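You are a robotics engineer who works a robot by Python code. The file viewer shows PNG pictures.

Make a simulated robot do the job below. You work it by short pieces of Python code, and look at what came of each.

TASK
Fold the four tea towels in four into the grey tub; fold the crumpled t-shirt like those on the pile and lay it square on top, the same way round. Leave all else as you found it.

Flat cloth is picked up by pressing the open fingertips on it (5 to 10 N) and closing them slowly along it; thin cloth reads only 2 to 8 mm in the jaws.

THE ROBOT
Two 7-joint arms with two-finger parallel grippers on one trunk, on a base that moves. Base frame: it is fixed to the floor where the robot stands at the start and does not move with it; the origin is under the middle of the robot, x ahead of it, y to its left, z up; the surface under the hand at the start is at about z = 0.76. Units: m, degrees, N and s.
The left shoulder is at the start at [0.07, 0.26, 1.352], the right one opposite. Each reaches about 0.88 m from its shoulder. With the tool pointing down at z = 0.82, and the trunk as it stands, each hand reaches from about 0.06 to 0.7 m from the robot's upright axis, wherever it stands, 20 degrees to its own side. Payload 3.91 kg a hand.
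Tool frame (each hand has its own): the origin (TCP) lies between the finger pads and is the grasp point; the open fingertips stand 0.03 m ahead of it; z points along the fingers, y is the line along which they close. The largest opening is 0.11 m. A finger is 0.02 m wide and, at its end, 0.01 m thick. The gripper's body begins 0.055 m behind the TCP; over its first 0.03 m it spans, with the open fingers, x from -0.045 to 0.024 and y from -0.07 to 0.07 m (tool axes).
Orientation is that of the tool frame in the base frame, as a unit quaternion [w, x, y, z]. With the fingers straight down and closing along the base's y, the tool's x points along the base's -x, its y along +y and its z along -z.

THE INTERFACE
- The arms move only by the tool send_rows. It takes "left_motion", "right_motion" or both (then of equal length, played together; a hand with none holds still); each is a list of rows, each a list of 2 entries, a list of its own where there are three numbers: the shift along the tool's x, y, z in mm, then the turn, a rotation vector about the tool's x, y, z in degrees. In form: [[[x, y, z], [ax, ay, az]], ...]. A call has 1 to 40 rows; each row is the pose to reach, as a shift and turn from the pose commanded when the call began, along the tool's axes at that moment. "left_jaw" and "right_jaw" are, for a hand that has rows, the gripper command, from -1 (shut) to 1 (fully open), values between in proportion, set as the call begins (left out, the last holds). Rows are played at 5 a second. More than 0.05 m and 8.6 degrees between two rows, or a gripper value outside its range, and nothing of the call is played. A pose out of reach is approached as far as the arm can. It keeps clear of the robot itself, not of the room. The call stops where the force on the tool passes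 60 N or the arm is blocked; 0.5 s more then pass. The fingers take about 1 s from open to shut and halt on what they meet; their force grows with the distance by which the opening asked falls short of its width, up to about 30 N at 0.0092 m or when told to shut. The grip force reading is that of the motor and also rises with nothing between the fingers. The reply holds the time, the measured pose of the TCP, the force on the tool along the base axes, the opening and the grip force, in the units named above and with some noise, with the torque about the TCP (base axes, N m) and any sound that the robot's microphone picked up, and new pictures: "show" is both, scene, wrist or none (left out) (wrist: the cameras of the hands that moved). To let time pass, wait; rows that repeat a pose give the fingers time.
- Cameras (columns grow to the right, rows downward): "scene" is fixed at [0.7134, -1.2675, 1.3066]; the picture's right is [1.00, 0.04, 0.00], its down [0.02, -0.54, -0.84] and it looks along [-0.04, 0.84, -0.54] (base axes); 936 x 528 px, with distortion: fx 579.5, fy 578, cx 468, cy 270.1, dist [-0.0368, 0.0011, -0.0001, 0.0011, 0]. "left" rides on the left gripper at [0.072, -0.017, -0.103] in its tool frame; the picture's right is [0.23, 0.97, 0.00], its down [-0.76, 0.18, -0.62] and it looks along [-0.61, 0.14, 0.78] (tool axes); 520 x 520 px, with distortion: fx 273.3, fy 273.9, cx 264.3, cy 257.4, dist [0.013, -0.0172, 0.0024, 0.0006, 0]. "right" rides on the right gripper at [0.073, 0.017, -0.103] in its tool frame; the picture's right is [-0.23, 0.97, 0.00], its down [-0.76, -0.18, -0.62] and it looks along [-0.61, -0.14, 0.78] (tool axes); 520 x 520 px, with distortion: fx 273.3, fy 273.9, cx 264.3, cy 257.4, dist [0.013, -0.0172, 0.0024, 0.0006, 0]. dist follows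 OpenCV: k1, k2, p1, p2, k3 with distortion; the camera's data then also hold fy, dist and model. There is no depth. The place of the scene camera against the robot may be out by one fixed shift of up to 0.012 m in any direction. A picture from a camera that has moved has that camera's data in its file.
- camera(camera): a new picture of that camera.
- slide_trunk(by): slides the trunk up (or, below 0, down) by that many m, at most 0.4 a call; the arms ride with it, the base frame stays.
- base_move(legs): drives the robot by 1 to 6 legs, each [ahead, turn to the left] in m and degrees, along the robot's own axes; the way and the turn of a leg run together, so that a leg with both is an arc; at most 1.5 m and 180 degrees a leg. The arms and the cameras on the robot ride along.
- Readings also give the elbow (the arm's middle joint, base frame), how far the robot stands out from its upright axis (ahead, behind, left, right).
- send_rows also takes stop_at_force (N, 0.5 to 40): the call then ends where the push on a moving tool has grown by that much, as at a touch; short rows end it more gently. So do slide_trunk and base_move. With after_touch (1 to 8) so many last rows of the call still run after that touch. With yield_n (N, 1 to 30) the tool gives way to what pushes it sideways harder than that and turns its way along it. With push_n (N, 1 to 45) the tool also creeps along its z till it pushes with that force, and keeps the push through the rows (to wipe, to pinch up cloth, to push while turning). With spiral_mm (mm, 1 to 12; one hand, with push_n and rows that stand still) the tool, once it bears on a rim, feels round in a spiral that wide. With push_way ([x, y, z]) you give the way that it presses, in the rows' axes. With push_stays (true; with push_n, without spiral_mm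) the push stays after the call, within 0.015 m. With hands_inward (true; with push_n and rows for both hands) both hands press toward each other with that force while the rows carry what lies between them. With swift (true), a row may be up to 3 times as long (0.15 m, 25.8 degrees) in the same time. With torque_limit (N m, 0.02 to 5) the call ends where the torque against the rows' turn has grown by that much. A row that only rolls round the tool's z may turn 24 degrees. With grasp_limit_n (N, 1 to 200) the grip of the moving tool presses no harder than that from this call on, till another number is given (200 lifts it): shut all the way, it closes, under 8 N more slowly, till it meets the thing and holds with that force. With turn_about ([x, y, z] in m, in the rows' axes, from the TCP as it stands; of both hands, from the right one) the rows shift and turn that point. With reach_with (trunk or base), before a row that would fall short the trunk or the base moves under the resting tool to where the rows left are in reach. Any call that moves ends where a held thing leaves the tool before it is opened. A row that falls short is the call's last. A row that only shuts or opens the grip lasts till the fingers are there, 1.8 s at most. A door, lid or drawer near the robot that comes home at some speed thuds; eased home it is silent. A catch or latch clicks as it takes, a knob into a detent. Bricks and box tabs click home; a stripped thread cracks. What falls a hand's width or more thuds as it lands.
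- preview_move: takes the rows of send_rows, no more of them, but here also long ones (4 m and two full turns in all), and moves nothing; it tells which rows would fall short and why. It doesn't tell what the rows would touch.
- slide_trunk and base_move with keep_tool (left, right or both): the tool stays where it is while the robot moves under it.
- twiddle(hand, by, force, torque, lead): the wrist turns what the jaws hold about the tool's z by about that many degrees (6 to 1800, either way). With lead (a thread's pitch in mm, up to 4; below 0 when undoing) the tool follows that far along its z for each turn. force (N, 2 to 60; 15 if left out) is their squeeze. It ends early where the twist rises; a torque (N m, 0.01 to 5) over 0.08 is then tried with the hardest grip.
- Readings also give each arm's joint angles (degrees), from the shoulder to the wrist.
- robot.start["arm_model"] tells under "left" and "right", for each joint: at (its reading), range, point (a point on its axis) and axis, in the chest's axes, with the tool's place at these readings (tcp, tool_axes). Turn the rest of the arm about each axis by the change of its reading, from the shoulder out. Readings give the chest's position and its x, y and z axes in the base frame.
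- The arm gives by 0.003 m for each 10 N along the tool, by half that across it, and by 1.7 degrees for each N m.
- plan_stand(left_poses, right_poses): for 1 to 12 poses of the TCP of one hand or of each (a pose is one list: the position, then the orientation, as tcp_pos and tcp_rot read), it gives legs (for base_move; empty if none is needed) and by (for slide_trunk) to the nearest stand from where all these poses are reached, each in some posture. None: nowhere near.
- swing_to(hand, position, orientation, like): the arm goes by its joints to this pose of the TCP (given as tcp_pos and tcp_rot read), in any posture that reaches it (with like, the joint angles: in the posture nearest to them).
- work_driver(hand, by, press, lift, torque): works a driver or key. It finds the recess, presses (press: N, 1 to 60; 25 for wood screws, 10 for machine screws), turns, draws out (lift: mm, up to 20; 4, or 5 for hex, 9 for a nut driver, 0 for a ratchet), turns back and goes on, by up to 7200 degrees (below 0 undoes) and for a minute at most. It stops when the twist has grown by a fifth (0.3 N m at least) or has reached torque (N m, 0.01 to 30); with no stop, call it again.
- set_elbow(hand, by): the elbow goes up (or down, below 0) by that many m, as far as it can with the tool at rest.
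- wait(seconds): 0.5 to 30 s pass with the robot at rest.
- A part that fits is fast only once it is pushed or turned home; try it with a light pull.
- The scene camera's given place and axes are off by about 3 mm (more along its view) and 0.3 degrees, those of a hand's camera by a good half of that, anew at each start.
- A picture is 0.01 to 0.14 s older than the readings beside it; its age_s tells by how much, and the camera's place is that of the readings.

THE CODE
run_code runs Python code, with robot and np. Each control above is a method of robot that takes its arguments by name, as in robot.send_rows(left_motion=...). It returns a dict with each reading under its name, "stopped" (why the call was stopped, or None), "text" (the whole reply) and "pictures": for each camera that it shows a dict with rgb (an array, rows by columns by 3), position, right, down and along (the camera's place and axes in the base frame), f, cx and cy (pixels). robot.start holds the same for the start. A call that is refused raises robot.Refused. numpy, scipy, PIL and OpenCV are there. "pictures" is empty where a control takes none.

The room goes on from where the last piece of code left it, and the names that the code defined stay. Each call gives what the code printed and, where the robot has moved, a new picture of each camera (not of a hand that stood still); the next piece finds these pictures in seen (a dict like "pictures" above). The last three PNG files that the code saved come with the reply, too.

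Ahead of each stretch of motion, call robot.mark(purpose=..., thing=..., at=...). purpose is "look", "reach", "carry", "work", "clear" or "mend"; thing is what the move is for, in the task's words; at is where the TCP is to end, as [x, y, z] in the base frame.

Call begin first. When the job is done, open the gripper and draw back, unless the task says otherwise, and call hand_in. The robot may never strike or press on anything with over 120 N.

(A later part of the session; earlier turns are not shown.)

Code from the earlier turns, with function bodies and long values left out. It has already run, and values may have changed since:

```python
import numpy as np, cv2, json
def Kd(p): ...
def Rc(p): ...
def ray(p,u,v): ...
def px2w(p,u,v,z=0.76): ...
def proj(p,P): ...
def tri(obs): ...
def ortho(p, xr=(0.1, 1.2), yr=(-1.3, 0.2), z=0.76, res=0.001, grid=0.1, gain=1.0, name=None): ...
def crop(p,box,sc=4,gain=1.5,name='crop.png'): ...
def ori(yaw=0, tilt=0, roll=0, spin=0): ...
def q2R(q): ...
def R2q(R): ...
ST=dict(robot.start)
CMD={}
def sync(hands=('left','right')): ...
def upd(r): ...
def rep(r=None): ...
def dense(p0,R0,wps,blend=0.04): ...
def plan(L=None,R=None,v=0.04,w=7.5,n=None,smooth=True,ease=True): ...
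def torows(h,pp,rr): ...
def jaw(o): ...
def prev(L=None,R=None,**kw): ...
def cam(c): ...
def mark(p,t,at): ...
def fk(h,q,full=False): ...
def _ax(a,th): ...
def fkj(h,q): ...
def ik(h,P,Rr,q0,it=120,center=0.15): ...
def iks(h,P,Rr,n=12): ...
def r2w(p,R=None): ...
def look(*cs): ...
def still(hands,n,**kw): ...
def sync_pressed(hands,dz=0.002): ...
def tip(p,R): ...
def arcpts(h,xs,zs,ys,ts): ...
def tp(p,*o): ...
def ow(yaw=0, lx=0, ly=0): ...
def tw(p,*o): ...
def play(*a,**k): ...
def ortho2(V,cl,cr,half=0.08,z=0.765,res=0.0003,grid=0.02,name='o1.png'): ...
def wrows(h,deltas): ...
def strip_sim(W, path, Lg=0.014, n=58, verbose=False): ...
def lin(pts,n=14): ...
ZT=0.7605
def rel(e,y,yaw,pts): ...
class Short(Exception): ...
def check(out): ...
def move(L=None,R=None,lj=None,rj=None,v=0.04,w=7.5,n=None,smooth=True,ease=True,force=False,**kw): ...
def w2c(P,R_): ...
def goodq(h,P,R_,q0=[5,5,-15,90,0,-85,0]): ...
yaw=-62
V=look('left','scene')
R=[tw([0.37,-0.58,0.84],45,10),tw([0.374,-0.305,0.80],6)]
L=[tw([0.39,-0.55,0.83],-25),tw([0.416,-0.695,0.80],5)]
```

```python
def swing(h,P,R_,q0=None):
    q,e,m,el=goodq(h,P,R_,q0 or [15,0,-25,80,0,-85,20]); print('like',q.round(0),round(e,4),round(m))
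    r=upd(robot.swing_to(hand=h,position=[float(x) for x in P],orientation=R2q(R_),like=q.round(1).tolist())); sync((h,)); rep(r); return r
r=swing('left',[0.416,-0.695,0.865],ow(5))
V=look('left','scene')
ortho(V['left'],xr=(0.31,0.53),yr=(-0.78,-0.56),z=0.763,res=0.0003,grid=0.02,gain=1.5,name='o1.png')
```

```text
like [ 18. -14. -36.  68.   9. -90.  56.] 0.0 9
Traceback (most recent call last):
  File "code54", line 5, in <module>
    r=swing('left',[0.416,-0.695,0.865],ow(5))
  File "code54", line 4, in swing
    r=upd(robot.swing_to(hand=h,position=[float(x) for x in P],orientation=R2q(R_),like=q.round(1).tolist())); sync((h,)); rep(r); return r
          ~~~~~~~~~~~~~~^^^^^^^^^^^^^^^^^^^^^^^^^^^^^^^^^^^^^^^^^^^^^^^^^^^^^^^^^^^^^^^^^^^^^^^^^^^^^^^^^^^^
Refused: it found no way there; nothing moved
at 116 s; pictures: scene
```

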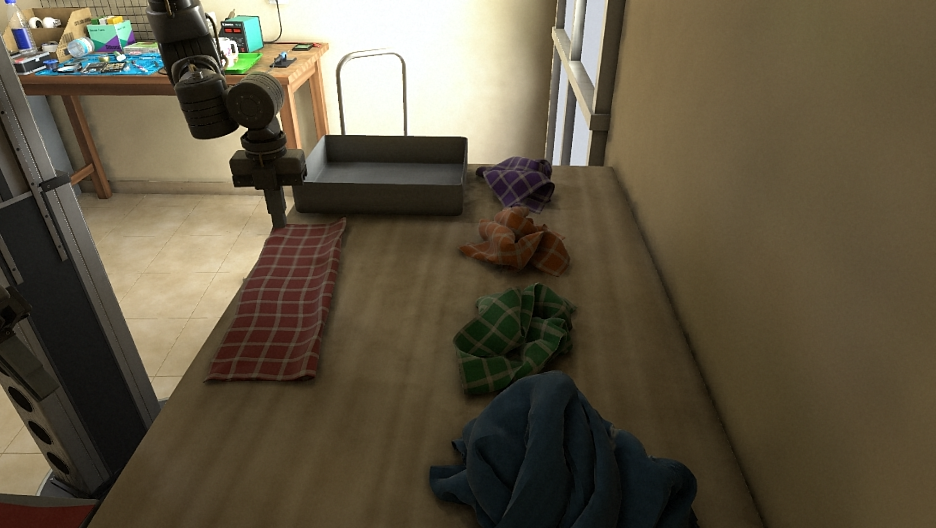

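```python
end=[tw([0.416,-0.695,0.80],5),tw([0.416,-0.695,0.76],5)]
for mid in ([tw([0.39,-0.5,0.83],-10)],[tw([0.42,-0.55,0.83],-25,15,-10)],[tw([0.42,-0.55,0.80],-40,0,-20)],[tw([0.42,-0.6,0.80],-50,0,0)],[tw([0.44,-0.5,0.82],0,20,0)]):
    prev(L=mid+end)
```

```text
preview 19 rows: left hand would fall short: row 16 (row 16: the arm would meet the robot's body; short by 0.039 m and 3.0 degrees; another posture of the arm reaches the last pose; with reach_with the robot looks for a place from which the rows are in reach)
preview 16 rows: left hand would fall short: row 13 (row 13: the arm would meet the robot's body; short by 0.021 m and 4.0 degrees; another posture of the arm reaches the last pose; with reach_with the robot looks for a place from which the rows are in reach)
preview 16 rows: left hand would fall short: row 5, 6, 7, 8, 9, 10, 11, 12, 13, 14, 15, 16 (row 5: the arm would meet the robot's body; short by 0.024 m and 7.0 degrees; another posture of the arm reaches the last pose; with reach_with the robot looks for a place from which the rows are in reach)
preview 16 rows: left hand would fall short: row 10 (row 10: the arm would meet the robot's body; short by 0.015 m and 7.0 degrees; another posture of the arm reaches the last pose; with reach_with the robot looks for a place from which the rows are in reach)
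preview 21 rows: left hand would fall short: row 18 (row 18: the arm would meet the robot's body; short by 0.019 m and 2.0 degrees; another posture of the arm reaches the last pose; with reach_with the robot looks for a place from which the rows are in reach)
at 116 s; pictures: scene
```

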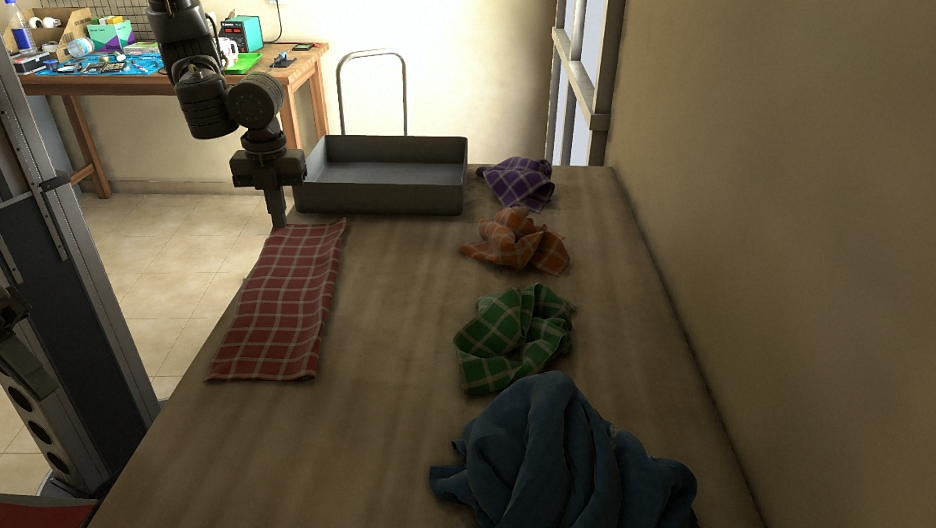

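```python
mid=[tw([0.39,-0.55,0.83],-25)]
prev(L=mid+end,v=0.025)
prev(L=mid+end,R=[tw([0.2,-0.85,0.86],60,30),tw([0.2,-0.9,0.88],30,25),tw([0.2,-0.92,0.89],20,25)])
prev(L=mid+[tw([0.416,-0.695,0.785],5)],v=0.03)
prev(L=mid+[tw([0.416,-0.695,0.80],5,0,-12),tw([0.416,-0.695,0.76],5,0,-3)],v=0.03)
```

```text
preview 17 rows: left hand would fall short: row 12, 13, 14, 15, 16, 17 (row 12: the arm would meet the robot's body; short by 0.011 m and 2.0 degrees; another posture of the arm reaches the last pose; with reach_with the robot looks for a place from which the rows are in reach)
preview 15 rows: left hand would fall short: row 11 (row 11: the arm would meet the robot's body; short by 0.012 m and 2.0 degrees; another posture of the arm reaches the last pose; with reach_with the robot looks for a place from which the rows are in reach)
preview 15 rows: left hand would fall short: row 13 (row 13: the arm would meet the robot's body; short by 0.021 m and 4.0 degrees; another posture of the arm reaches the last pose; with reach_with the robot looks for a place from which the rows are in reach)
preview 16 rows: left hand would fall short: row 12 (row 12: the arm would meet the robot's body; short by 0.023 m and 4.0 degrees; another posture of the arm reaches the last pose; with reach_with the robot looks for a place from which the rows are in reach)
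at 116 s; pictures: scene
```

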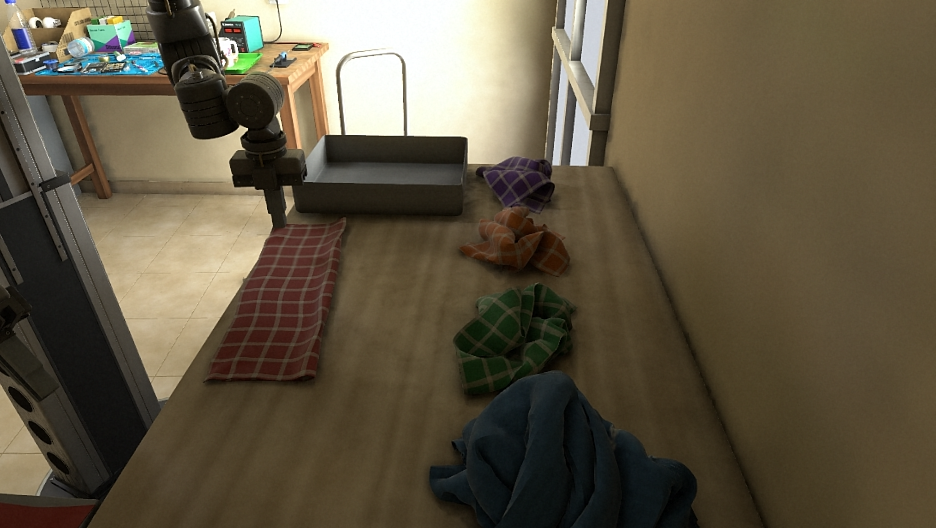

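```python
r=upd(robot.base_move(legs=[[0,-10]])); sync()
r=move(L=[tw([0.40,-0.57,0.825],-30),tw([0.416,-0.695,0.80],5)],lj=0.026)
V=look('left','scene')
ortho(V['left'],xr=(0.31,0.53),yr=(-0.78,-0.56),z=0.763,res=0.0003,grid=0.02,gain=1.5,name='o1.png')
```

```text
t 122.3 stopped None base [0.0015, -0.4961, -31.9] chest z 1.4204
  left [ 0.4165 -0.6959  0.8302] z [ 0.  0. -1.] F [-0.2, 0.0, 0.0] open 0.026 g 0.0 q [14.1, -8.2, -29.0, 71.1, 9.8, -87.4, 57.1] el [0.26, -0.432, 1.066]
  right [ 0.1421 -0.8447  0.8538] z [ 0.55 -0.34 -0.76] F [0.4, 0.4, -0.1] open 0.0118 g 0.1 q [-14.6, 30.7, -57.4, 110.8, 48.5, -45.1, -72.0] el [-0.226, -0.862, 1.089]
at 122 s; pictures: scene, right, left, o1.png
```

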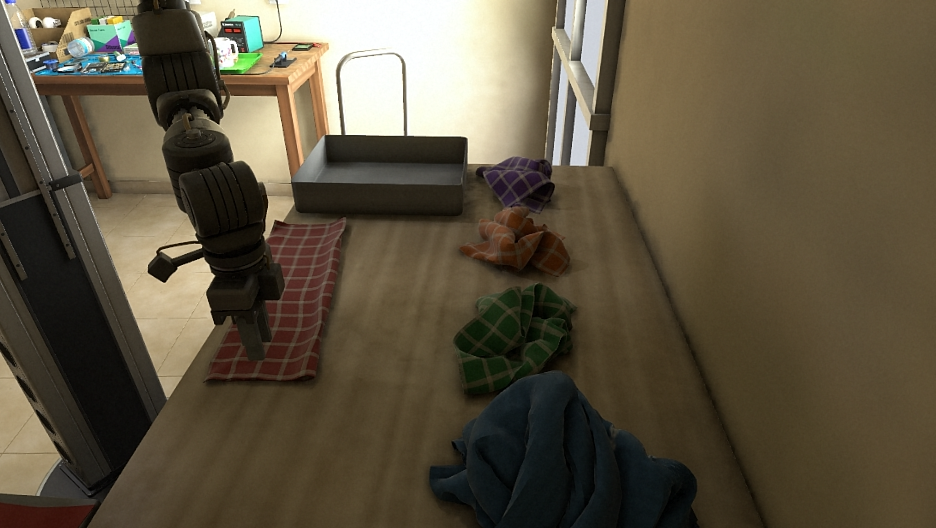

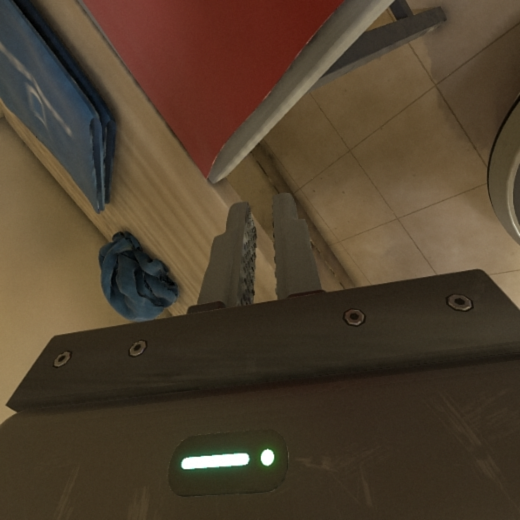

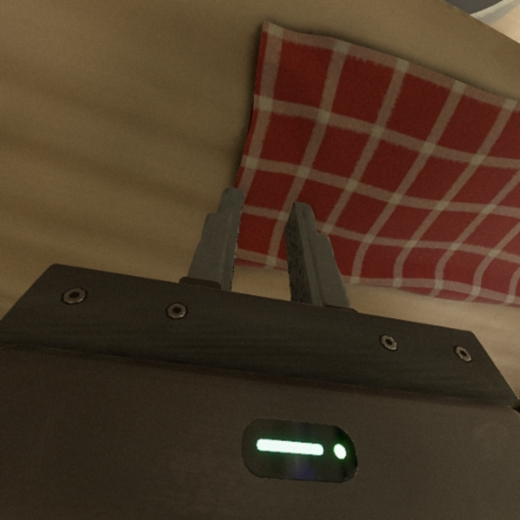

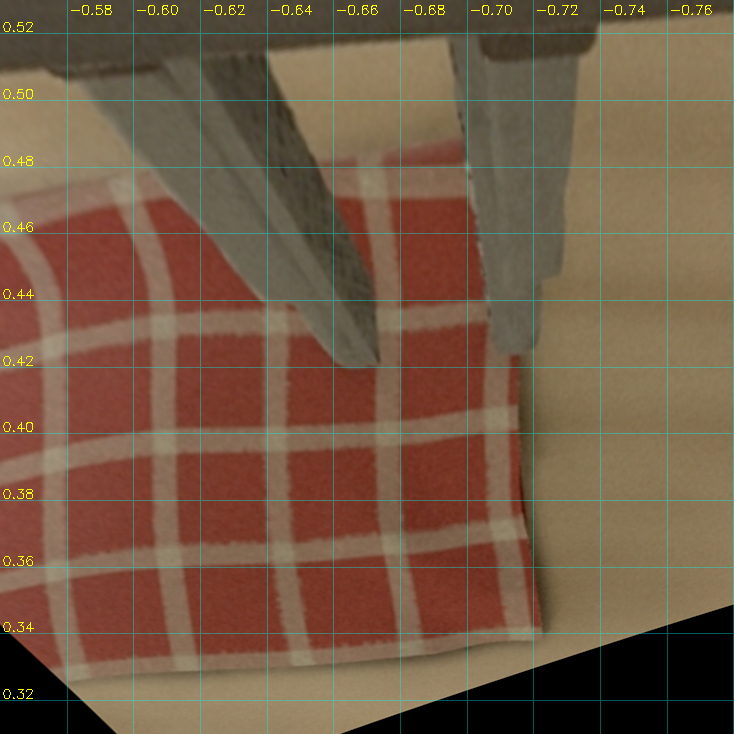

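```python
def pinch(hands,pts,oris,z,shift=None,n=8,quiet=False):
    # come down to the commanded height z, press, close slowly, then squeeze
    W={h:[([p[0],p[1],z+0.008],o),([p[0],p[1],z],o)] for h,p,o in zip(hands,pts,oris)}
    r=move(L=W.get('left'),R=W.get('right'),v=0.015,hold=1,quiet=True,force=True)
    print('  pressed',{h:(r[h+'_tcp_pos'][2],r[h+'_contact_force'][2]) for h in hands})
    return r
def shut(hands,shift=None,n=7,push=None):
    a={}
    for i,h in enumerate(hands):
        d=np.zeros(3) if shift is None else np.array(shift[i],float)
        a[h+'_motion']=wrows(h,[d*min(1,(k+1)/(n-1)) for k in range(n)]);a[h+'_jaw']=-1
        CMD[h]=(CMD[h][0]+d,CMD[h][1])
    if push: a['push_n']=push
    r=upd(robot.send_rows(**a,grasp_limit_n=7))
    r=still(hands,2,grasp_limit_n=200,**{h+'_jaw':-1 for h in hands})
    if push: sync(hands)
    print('  shut',{h:(r[h+'_opening'],r[h+'_grasp_force'],r[h+'_contact_force'][2]) for h in hands})
    return r
mark('reach','red tea towel',[0.412,-0.695,0.791])
pinch(('left',),[(0.412,-0.695)],[ow(5)],0.7903)
shut(('left',),n=6)
eA=np.array([0.372,-0.283]); eB=np.array([0.412,-0.716]); u=(eB-eA)/np.linalg.norm(eB-eA)
def along(e,u,yaw,pts):
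    # pts: (distance from the edge e along u, height, lean along u)
    return [tw([e[0]+u[0]*a,e[1]+u[1]*a,ZT+b],yaw,l*u[0],l*u[1]) for a,b,l in pts]
mark('work','red tea towel',[0.375,-0.29,0.80])
r=move(L=along(eA,u,5,[(0.40,0.03,0),(0.33,0.11,5),(0.25,0.172,15)]),v=0.03)
V=look('left','scene')
crop(V['scene'],(150,130,410,400),4,1.6,'c1.png')
```

```text
pressed {'left': (0.7923, 5.1)}
  shut {'left': (0.0, 2.1, 5.3)}
Traceback (most recent call last):
  File "code58", line 28, in <module>
    r=move(L=along(eA,u,5,[(0.40,0.03,0),(0.33,0.11,5),(0.25,0.172,15)]),v=0.03)
  File "code49", line 13, in move
    if 'every row is in reach' not in t: raise Short(t)
                                         ^^^^^^^^^^^^^^
Short: left hand would fall short: row 9 (row 9: the arm would meet the robot's body; short by 0.022 m and 2.0 degrees; another posture of the arm reaches the last pose; with reach_with the robot looks for a place from which the rows are in reach)
at 130 s; pictures: scene, left
```

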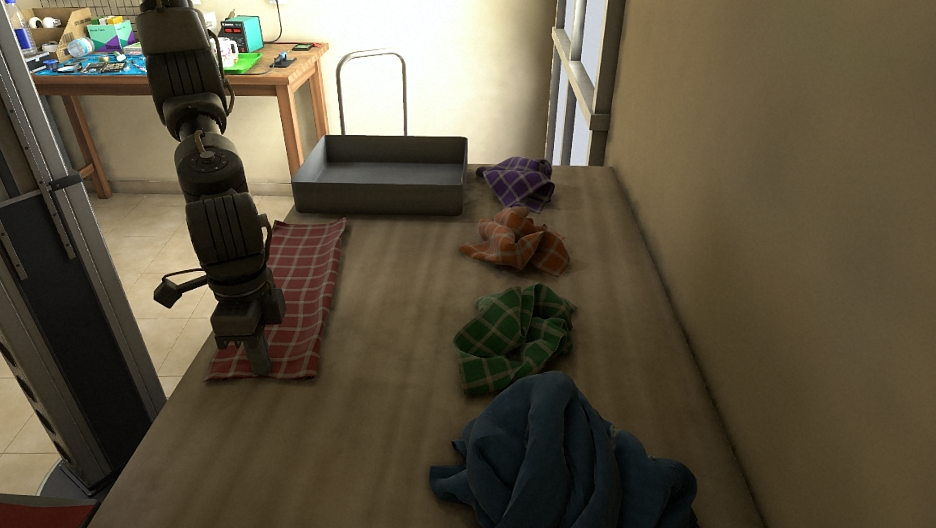

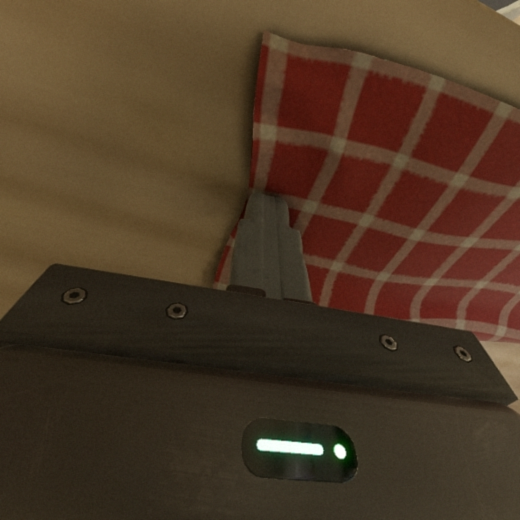

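```python
mark('mend','red tea towel',[0.412,-0.683,0.79])
r=move(L=[([0.412,-0.690,0.800],ow(5)),([0.412,-0.683,0.801],ow(5))],lj=0.044,n=3,quiet=True)
V=look('left')
ortho(V['left'],xr=(0.31,0.53),yr=(-0.78,-0.56),z=0.763,res=0.0003,grid=0.02,gain=1.5,name='o1.png')
```

```text
at 131 s; pictures: scene, left, o1.png
```

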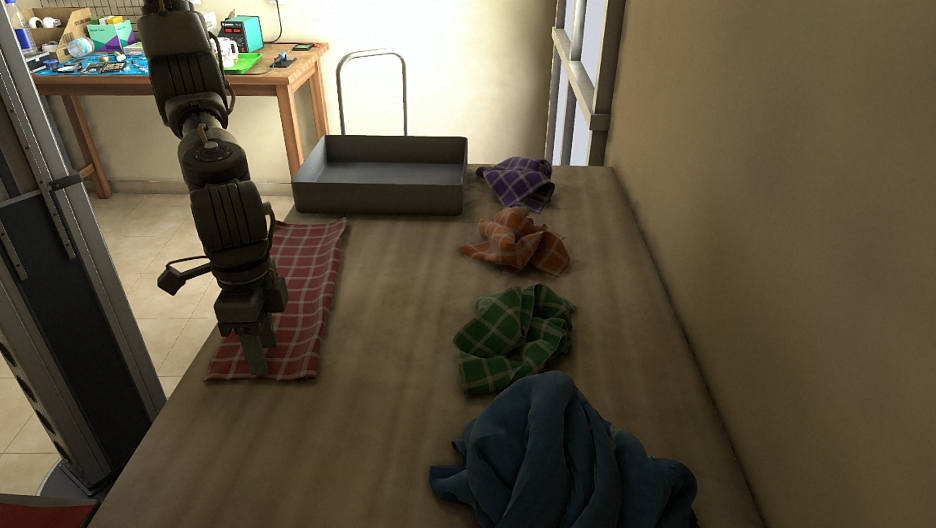

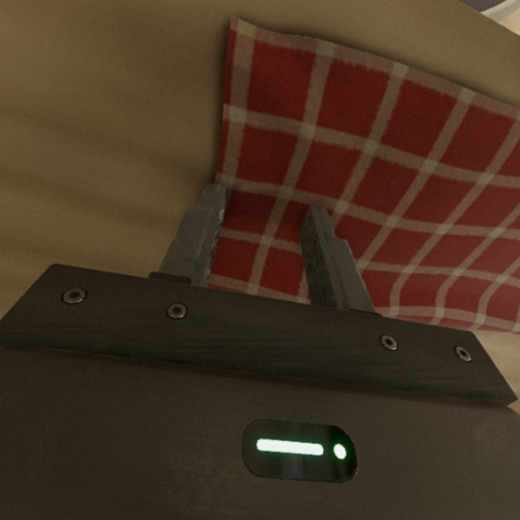

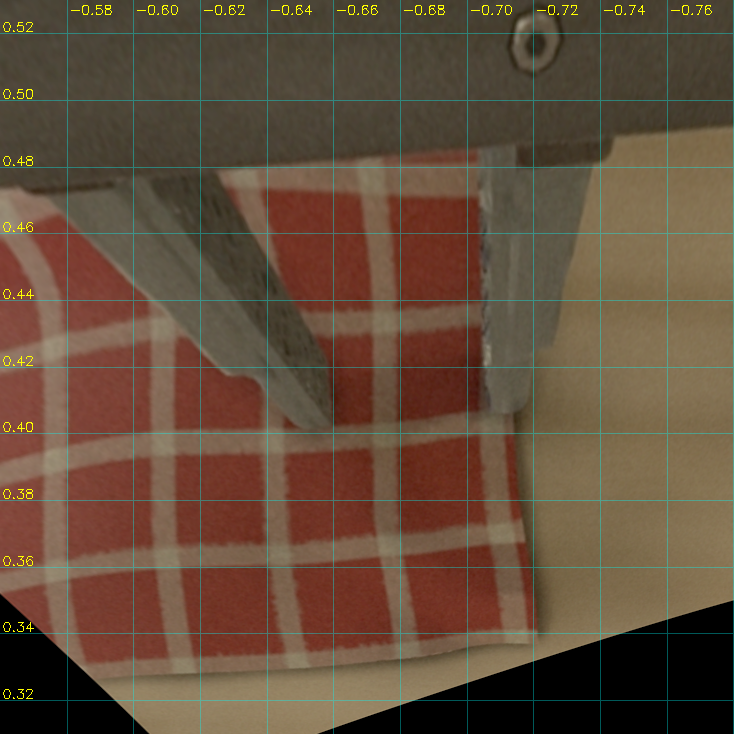

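```python
pinch(('left',),[(0.412,-0.682)],[ow(5)],0.7893)
shut(('left',),n=10,push=8)
V=look('left','scene')
crop(V['left'],(140,60,400,300),4,1.6,'c1.png')
```

```text
pressed {'left': (0.7922, 6.4)}
  shut {'left': (0.0025, 30.1, 9.7)}
at 138 s; pictures: scene, left, c1.png
```

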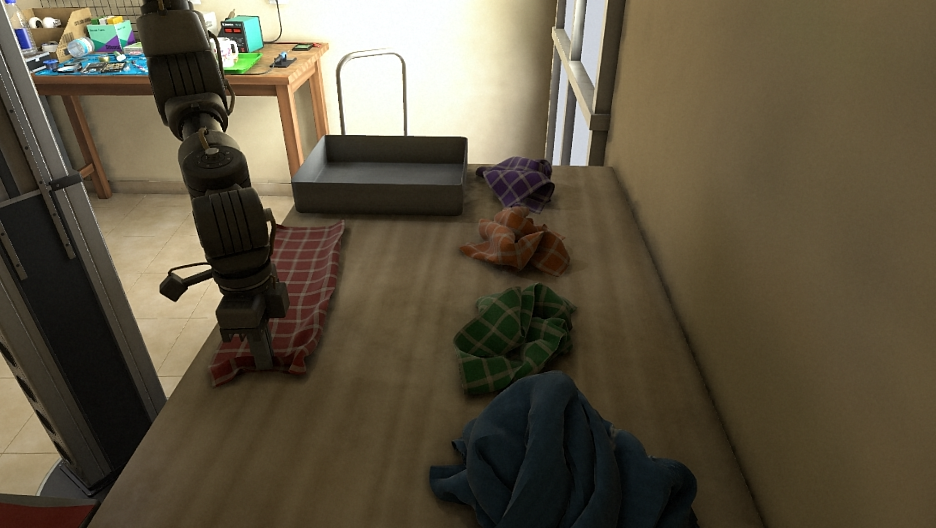

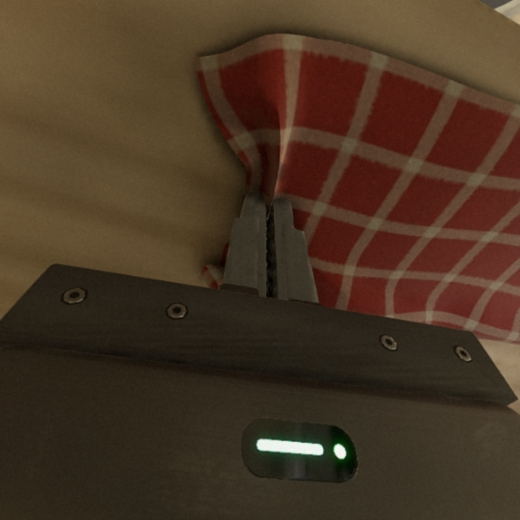

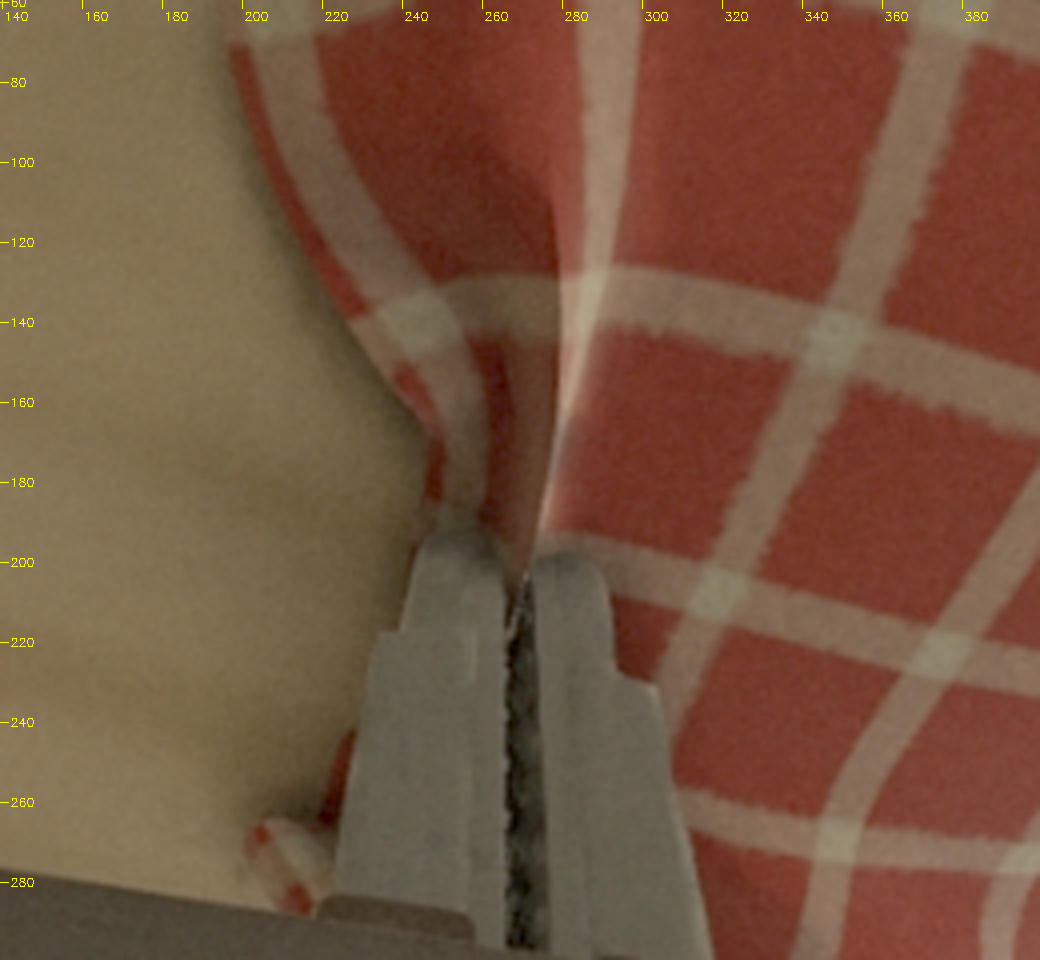

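```python
eA=np.array([0.372,-0.295]); u=(np.array([0.412,-0.716])-eA);u/=np.linalg.norm(u)
mark('work','red tea towel',[0.375,-0.31,0.80])
r=move(L=along(eA,u,5,[(0.375,0.03,3),(0.32,0.095,14),(0.25,0.148,26)]),v=0.03)
V=look('left','scene')
crop(V['scene'],(150,130,410,400),4,1.6,'c1.png')
```

```text
t 141.2 stopped None base [0.0015, -0.4961, -31.9] chest z 1.42
  left [ 0.3942 -0.5307  0.9333] z [ 0.04 -0.43 -0.9 ] F [0.9, -0.1, 0.6] open 0.0023 g 30.2 q [13.5, 38.5, -42.7, 120.4, -66.3, -49.2, 160.4] el [0.393, -0.175, 1.125]
  right [ 0.142  -0.8448  0.8539] z [ 0.55 -0.34 -0.76] F [0.1, 0.2, 0.0] open 0.0118 g 0.1 q [-14.6, 30.8, -57.4, 110.9, 48.6, -45.2, -72.0] el [-0.227, -0.862, 1.088]
at 141 s; pictures: scene, left, c1.png
```

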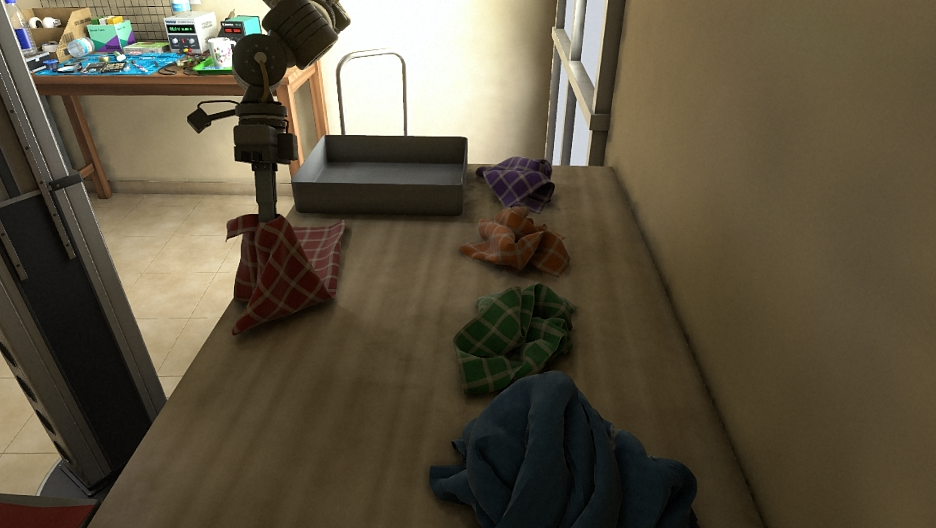

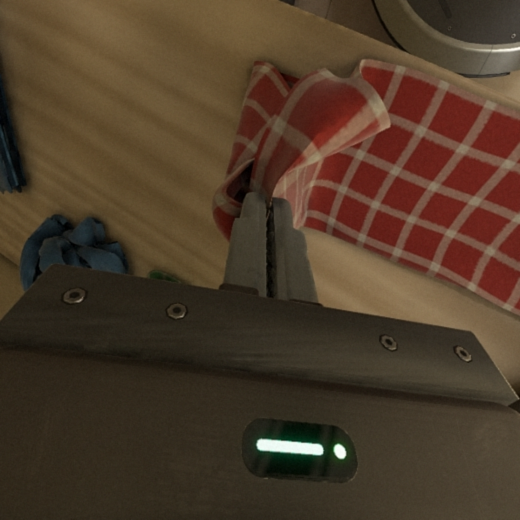

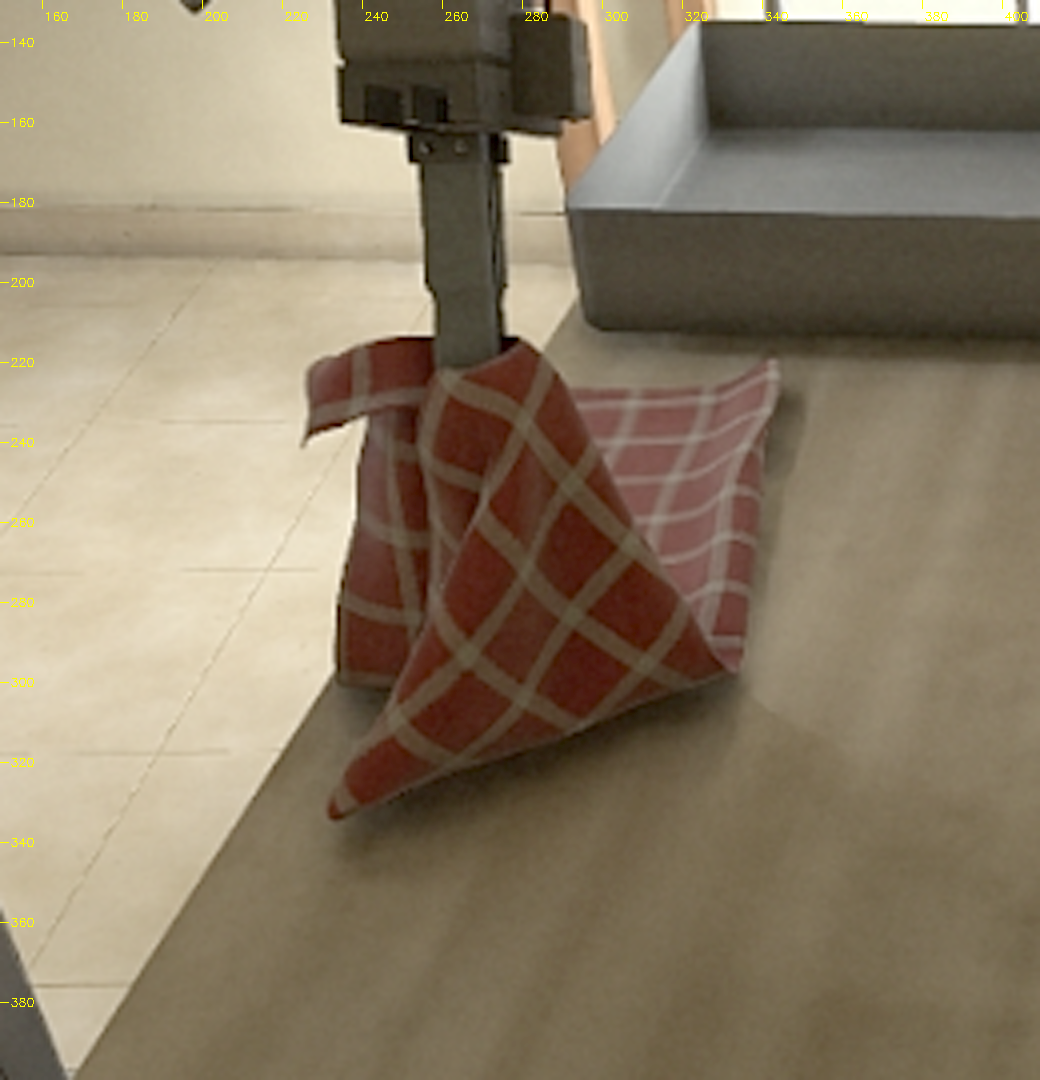

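```python
mark('mend','red tea towel',[0.412,-0.69,0.80])
r=move(L=along(eA,u,5,[(0.32,0.10,14),(0.375,0.045,3),(0.397,0.012,0)]),v=0.025)
V=look('left','scene')
crop(V['scene'],(150,170,410,430),4,1.6,'c1.png')
```

```text
t 144.0 stopped None base [0.0015, -0.4961, -31.9] chest z 1.4201
  left [ 0.4089 -0.6895  0.7988] z [-0.    0.01 -1.  ] F [-0.2, 0.5, -0.1] open 0.0023 g 29.4 q [37.1, 2.0, -62.3, 52.5, -63.4, -52.2, 150.6] el [0.394, -0.45, 1.127]
  right [ 0.142  -0.8449  0.8538] z [ 0.55 -0.34 -0.76] F [0.4, 0.2, -0.1] open 0.0118 g 0.0 q [-14.6, 30.8, -57.4, 110.9, 48.5, -45.2, -72.0] el [-0.227, -0.862, 1.088]
at 144 s; pictures: scene, left, c1.png
```

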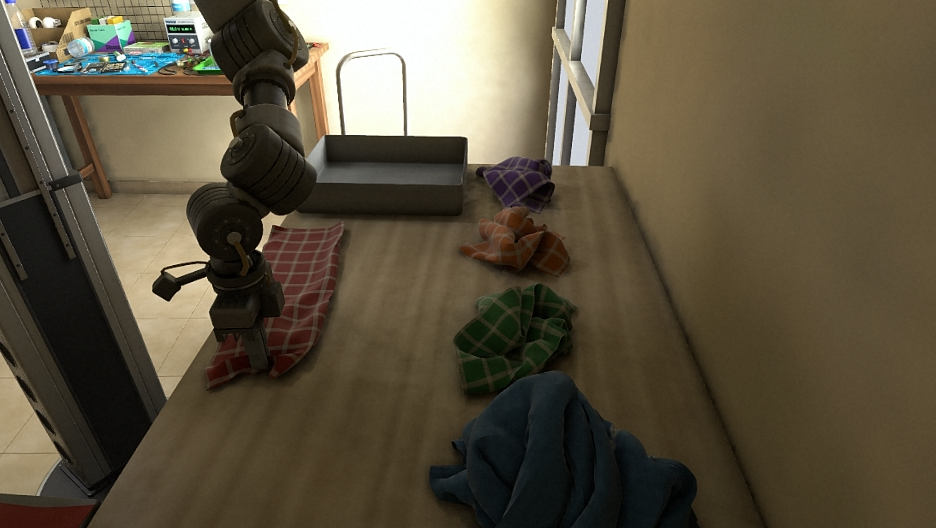

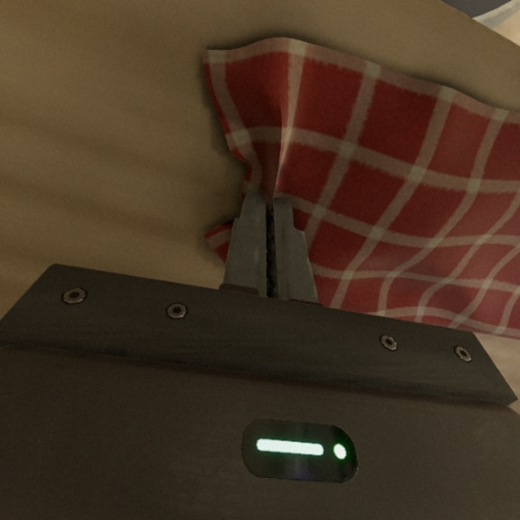

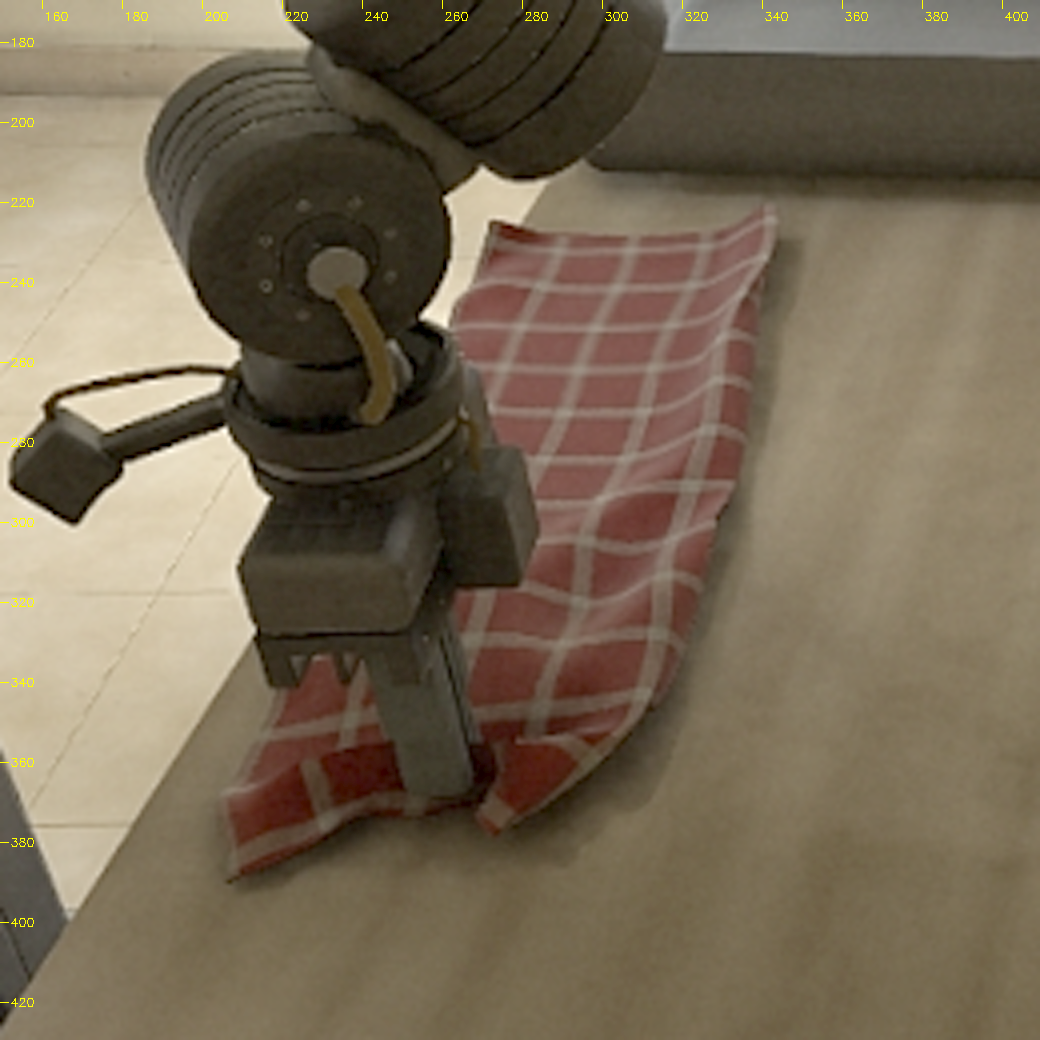

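```python
r=still(('left',),2,left_jaw=jaw(0.044))
mark('mend','red tea towel',[0.372,-0.31,0.80])
r=move(L=[tw([0.409,-0.69,0.80],5),tw([0.39,-0.55,0.83],0),tw([0.372,-0.33,0.815],0)],v=0.04)
V=look('left','scene')
crop(V['scene'],(150,170,410,430),4,1.6,'c1.png')
ortho(V['left'],xr=(0.27,0.49),yr=(-0.46,-0.24),z=0.763,res=0.0003,grid=0.02,gain=1.5,name='o1.png')
```

```text
t 150.3 stopped None base [0.0015, -0.4961, -31.9] chest z 1.4199
  left [ 0.3719 -0.3293  0.8435] z [-0.    0.01 -1.  ] F [-0.2, 0.0, -0.1] open 0.0443 g 0.1 q [-23.4, -10.0, 23.1, 115.3, -1.6, -90.2, 8.5] el [0.065, -0.292, 1.065]
  right [ 0.142  -0.8446  0.8539] z [ 0.55 -0.34 -0.76] F [0.3, 0.1, -0.1] open 0.0118 g 0.1 q [-14.6, 30.8, -57.4, 111.0, 48.6, -45.2, -72.1] el [-0.227, -0.862, 1.088]
at 150 s; pictures: scene, left, c1.png, o1.png
```

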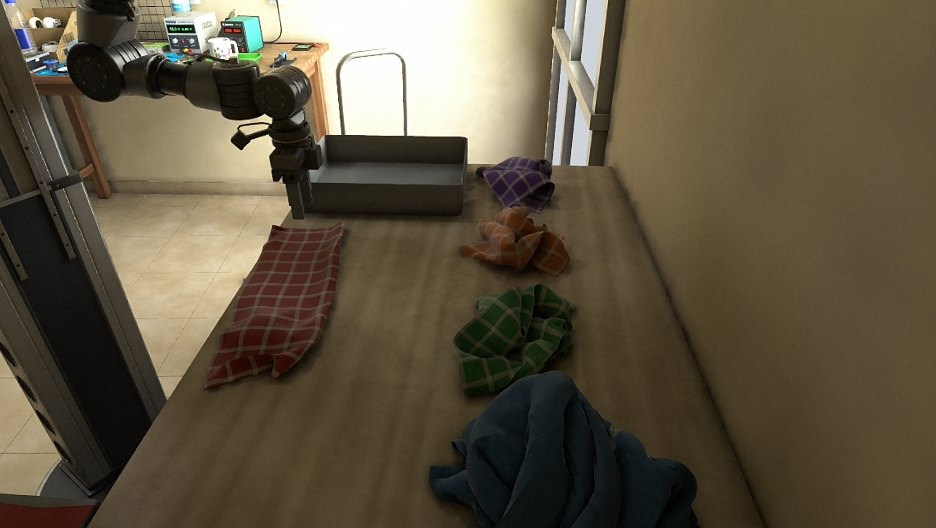

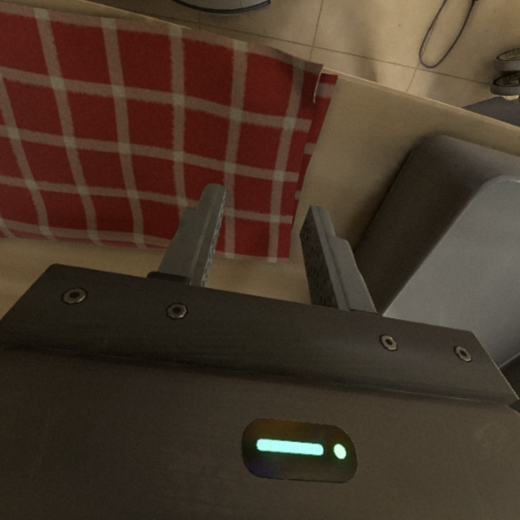

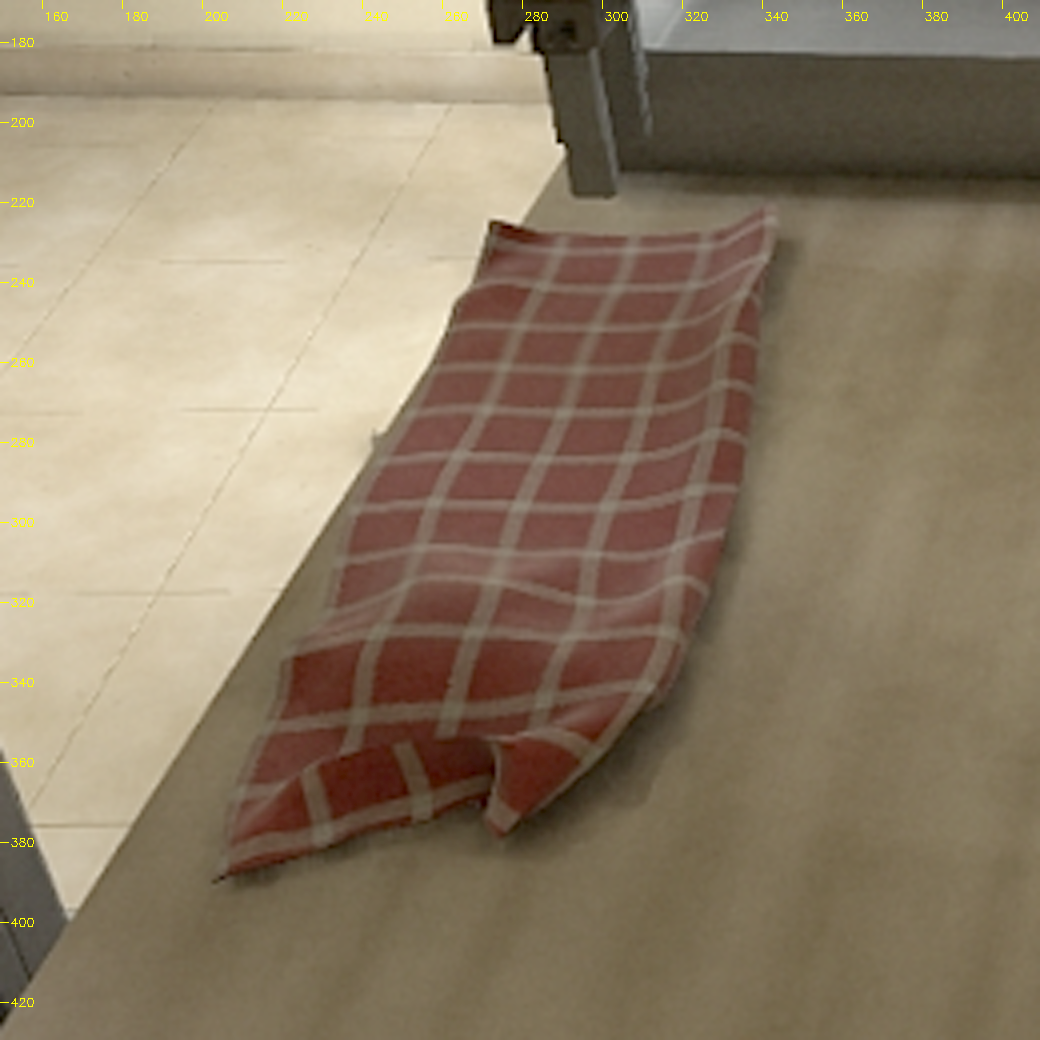

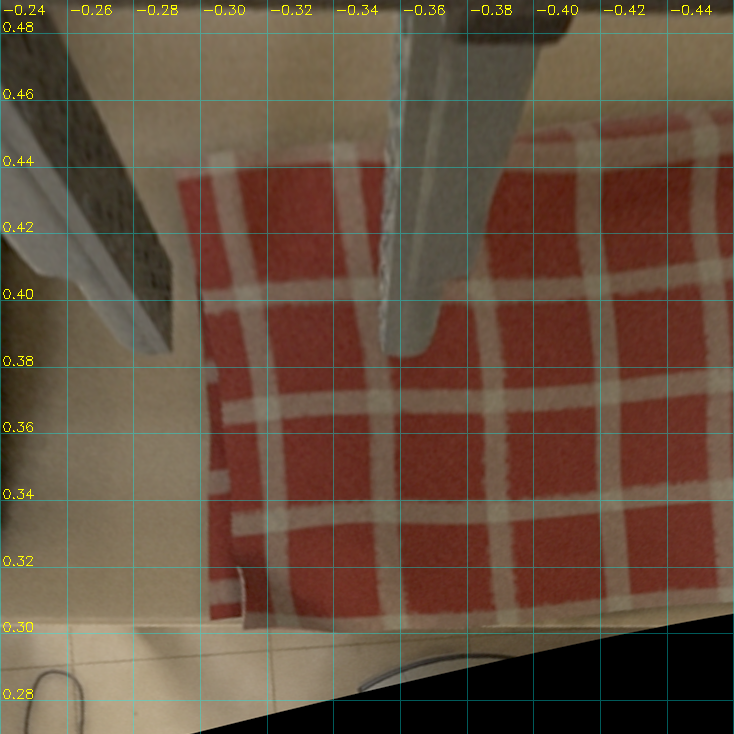

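```python
o=ow(0,0,-2)
t0=np.array(ST['left_wrist_torque']);f0=np.array(ST['left_contact_force'])
move(L=[([0.372,-0.316,0.802],o)],lj=0.04,quiet=True)
r=pinch(('left',),[(0.372,-0.316)],[o],0.7875)
print(np.array(r['left_wrist_torque'])-t0,np.array(r['left_contact_force'])-f0,q2R(r['left_tcp_rot']).as_matrix().round(3))
```

```text
Traceback (most recent call last):
  File "code64", line 4, in <module>
    move(L=[([0.372,-0.316,0.802],o)],lj=0.04,quiet=True)
    ~~~~^^^^^^^^^^^^^^^^^^^^^^^^^^^^^^^^^^^^^^^^^^^^^^^^^
  File "code49", line 13, in move
    if 'every row is in reach' not in t: raise Short(t)
                                         ^^^^^^^^^^^^^^
Short: left hand would fall short: row 2 (row 2: the arm would meet the robot's body; short by 0.023 m and 1.0 degrees; another posture of the arm reaches the last pose; with reach_with the robot looks for a place from which the rows are in reach)
at 150 s; pictures: scene
```

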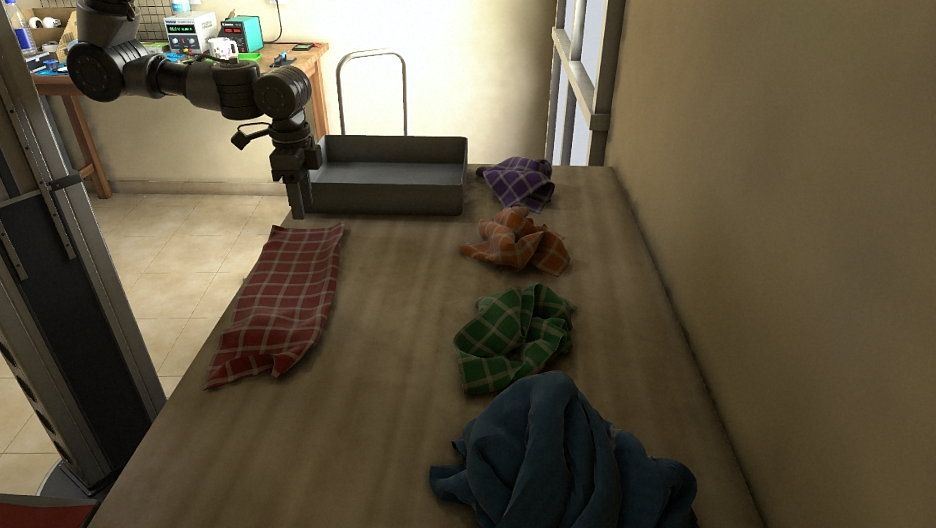

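```python
r=upd(robot.set_elbow(hand='left',by=-0.03)); rep(r)
t0=np.array(ST['left_wrist_torque']);f0=np.array(ST['left_contact_force'])
move(L=[([0.372,-0.316,0.802],o)],lj=0.04,quiet=True)
r=pinch(('left',),[(0.372,-0.316)],[o],0.7875)
print(np.array(r['left_wrist_torque'])-t0,np.array(r['left_contact_force'])-f0,q2R(r['left_tcp_rot']).as_matrix().round(3))
```

```text
t 151.8 stopped None base [0.0015, -0.4961, -31.9] chest z 1.4201
  left [ 0.3723 -0.3295  0.8435] z [-0.    0.01 -1.  ] F [-0.1, 0.2, 0.0] open 0.0443 g 0.1 q [-22.9, 1.5, 1.1, 113.5, 53.8, -91.7, -22.3] el [0.102, -0.24, 1.06]
  right [ 0.1423 -0.8446  0.854 ] z [ 0.55 -0.34 -0.76] F [0.3, 0.0, -0.2] open 0.0118 g 0.0 q [-14.6, 30.8, -57.4, 110.9, 48.5, -45.2, -72.0] el [-0.226, -0.862, 1.088]
Traceback (most recent call last):
  File "code65", line 4, in <module>
    move(L=[([0.372,-0.316,0.802],o)],lj=0.04,quiet=True)
    ~~~~^^^^^^^^^^^^^^^^^^^^^^^^^^^^^^^^^^^^^^^^^^^^^^^^^
  File "code49", line 13, in move
    if 'every row is in reach' not in t: raise Short(t)
                                         ^^^^^^^^^^^^^^
Short: left hand would fall short: row 2 (row 2: the arm would meet the robot's body; short by 0.02 m and 1.0 degrees; another posture of the arm reaches the last pose; with reach_with the robot looks for a place from which the rows are in reach)
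at 152 s; pictures: scene
```

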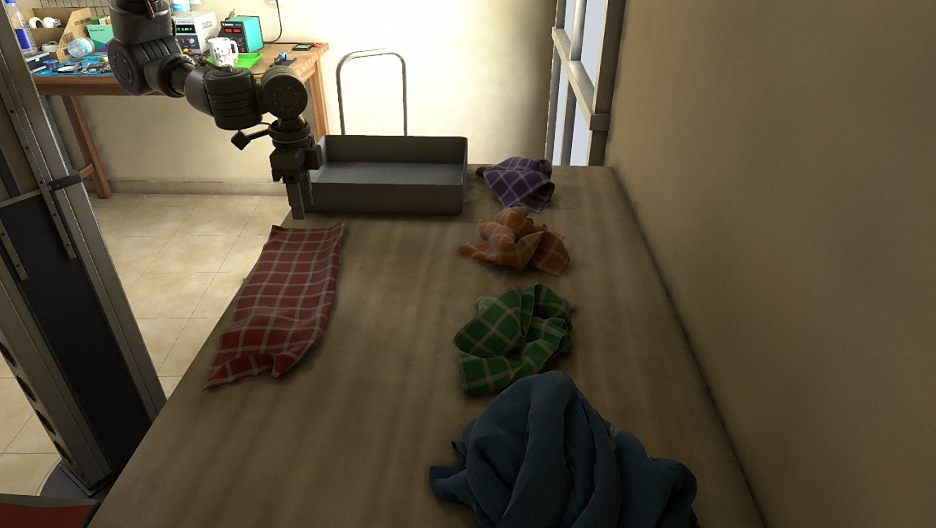

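```python
o0=CMD['left'][1]
prev(L=[([0.372,-0.316,0.802],o0)],v=0.015)
prev(L=[([0.372,-0.316,0.805],o0),([0.372,-0.316,0.797],o)],v=0.012,w=0.7)
prev(L=[([0.372,-0.316,0.797],o)],v=0.008)
```

```text
preview 5 rows: left hand would fall short: row 4, 5 (row 4: the arm would meet the robot's body; short by 0.007 m and 0.0 degrees; another posture of the arm reaches the last pose; with reach_with the robot looks for a place from which the rows are in reach)
preview 8 rows: left hand would fall short: row 4, 5, 6, 7, 8 (row 4: the arm would meet the robot's body; short by 0.009 m and 0.0 degrees; another posture of the arm reaches the last pose; with reach_with the robot looks for a place from which the rows are in reach)
preview 8 rows: left hand would fall short: row 5, 6, 7, 8 (row 5: the arm would meet the robot's body; short by 0.008 m and 0.0 degrees; another posture of the arm reaches the last pose; with reach_with the robot looks for a place from which the rows are in reach)
at 152 s; pictures: scene
```

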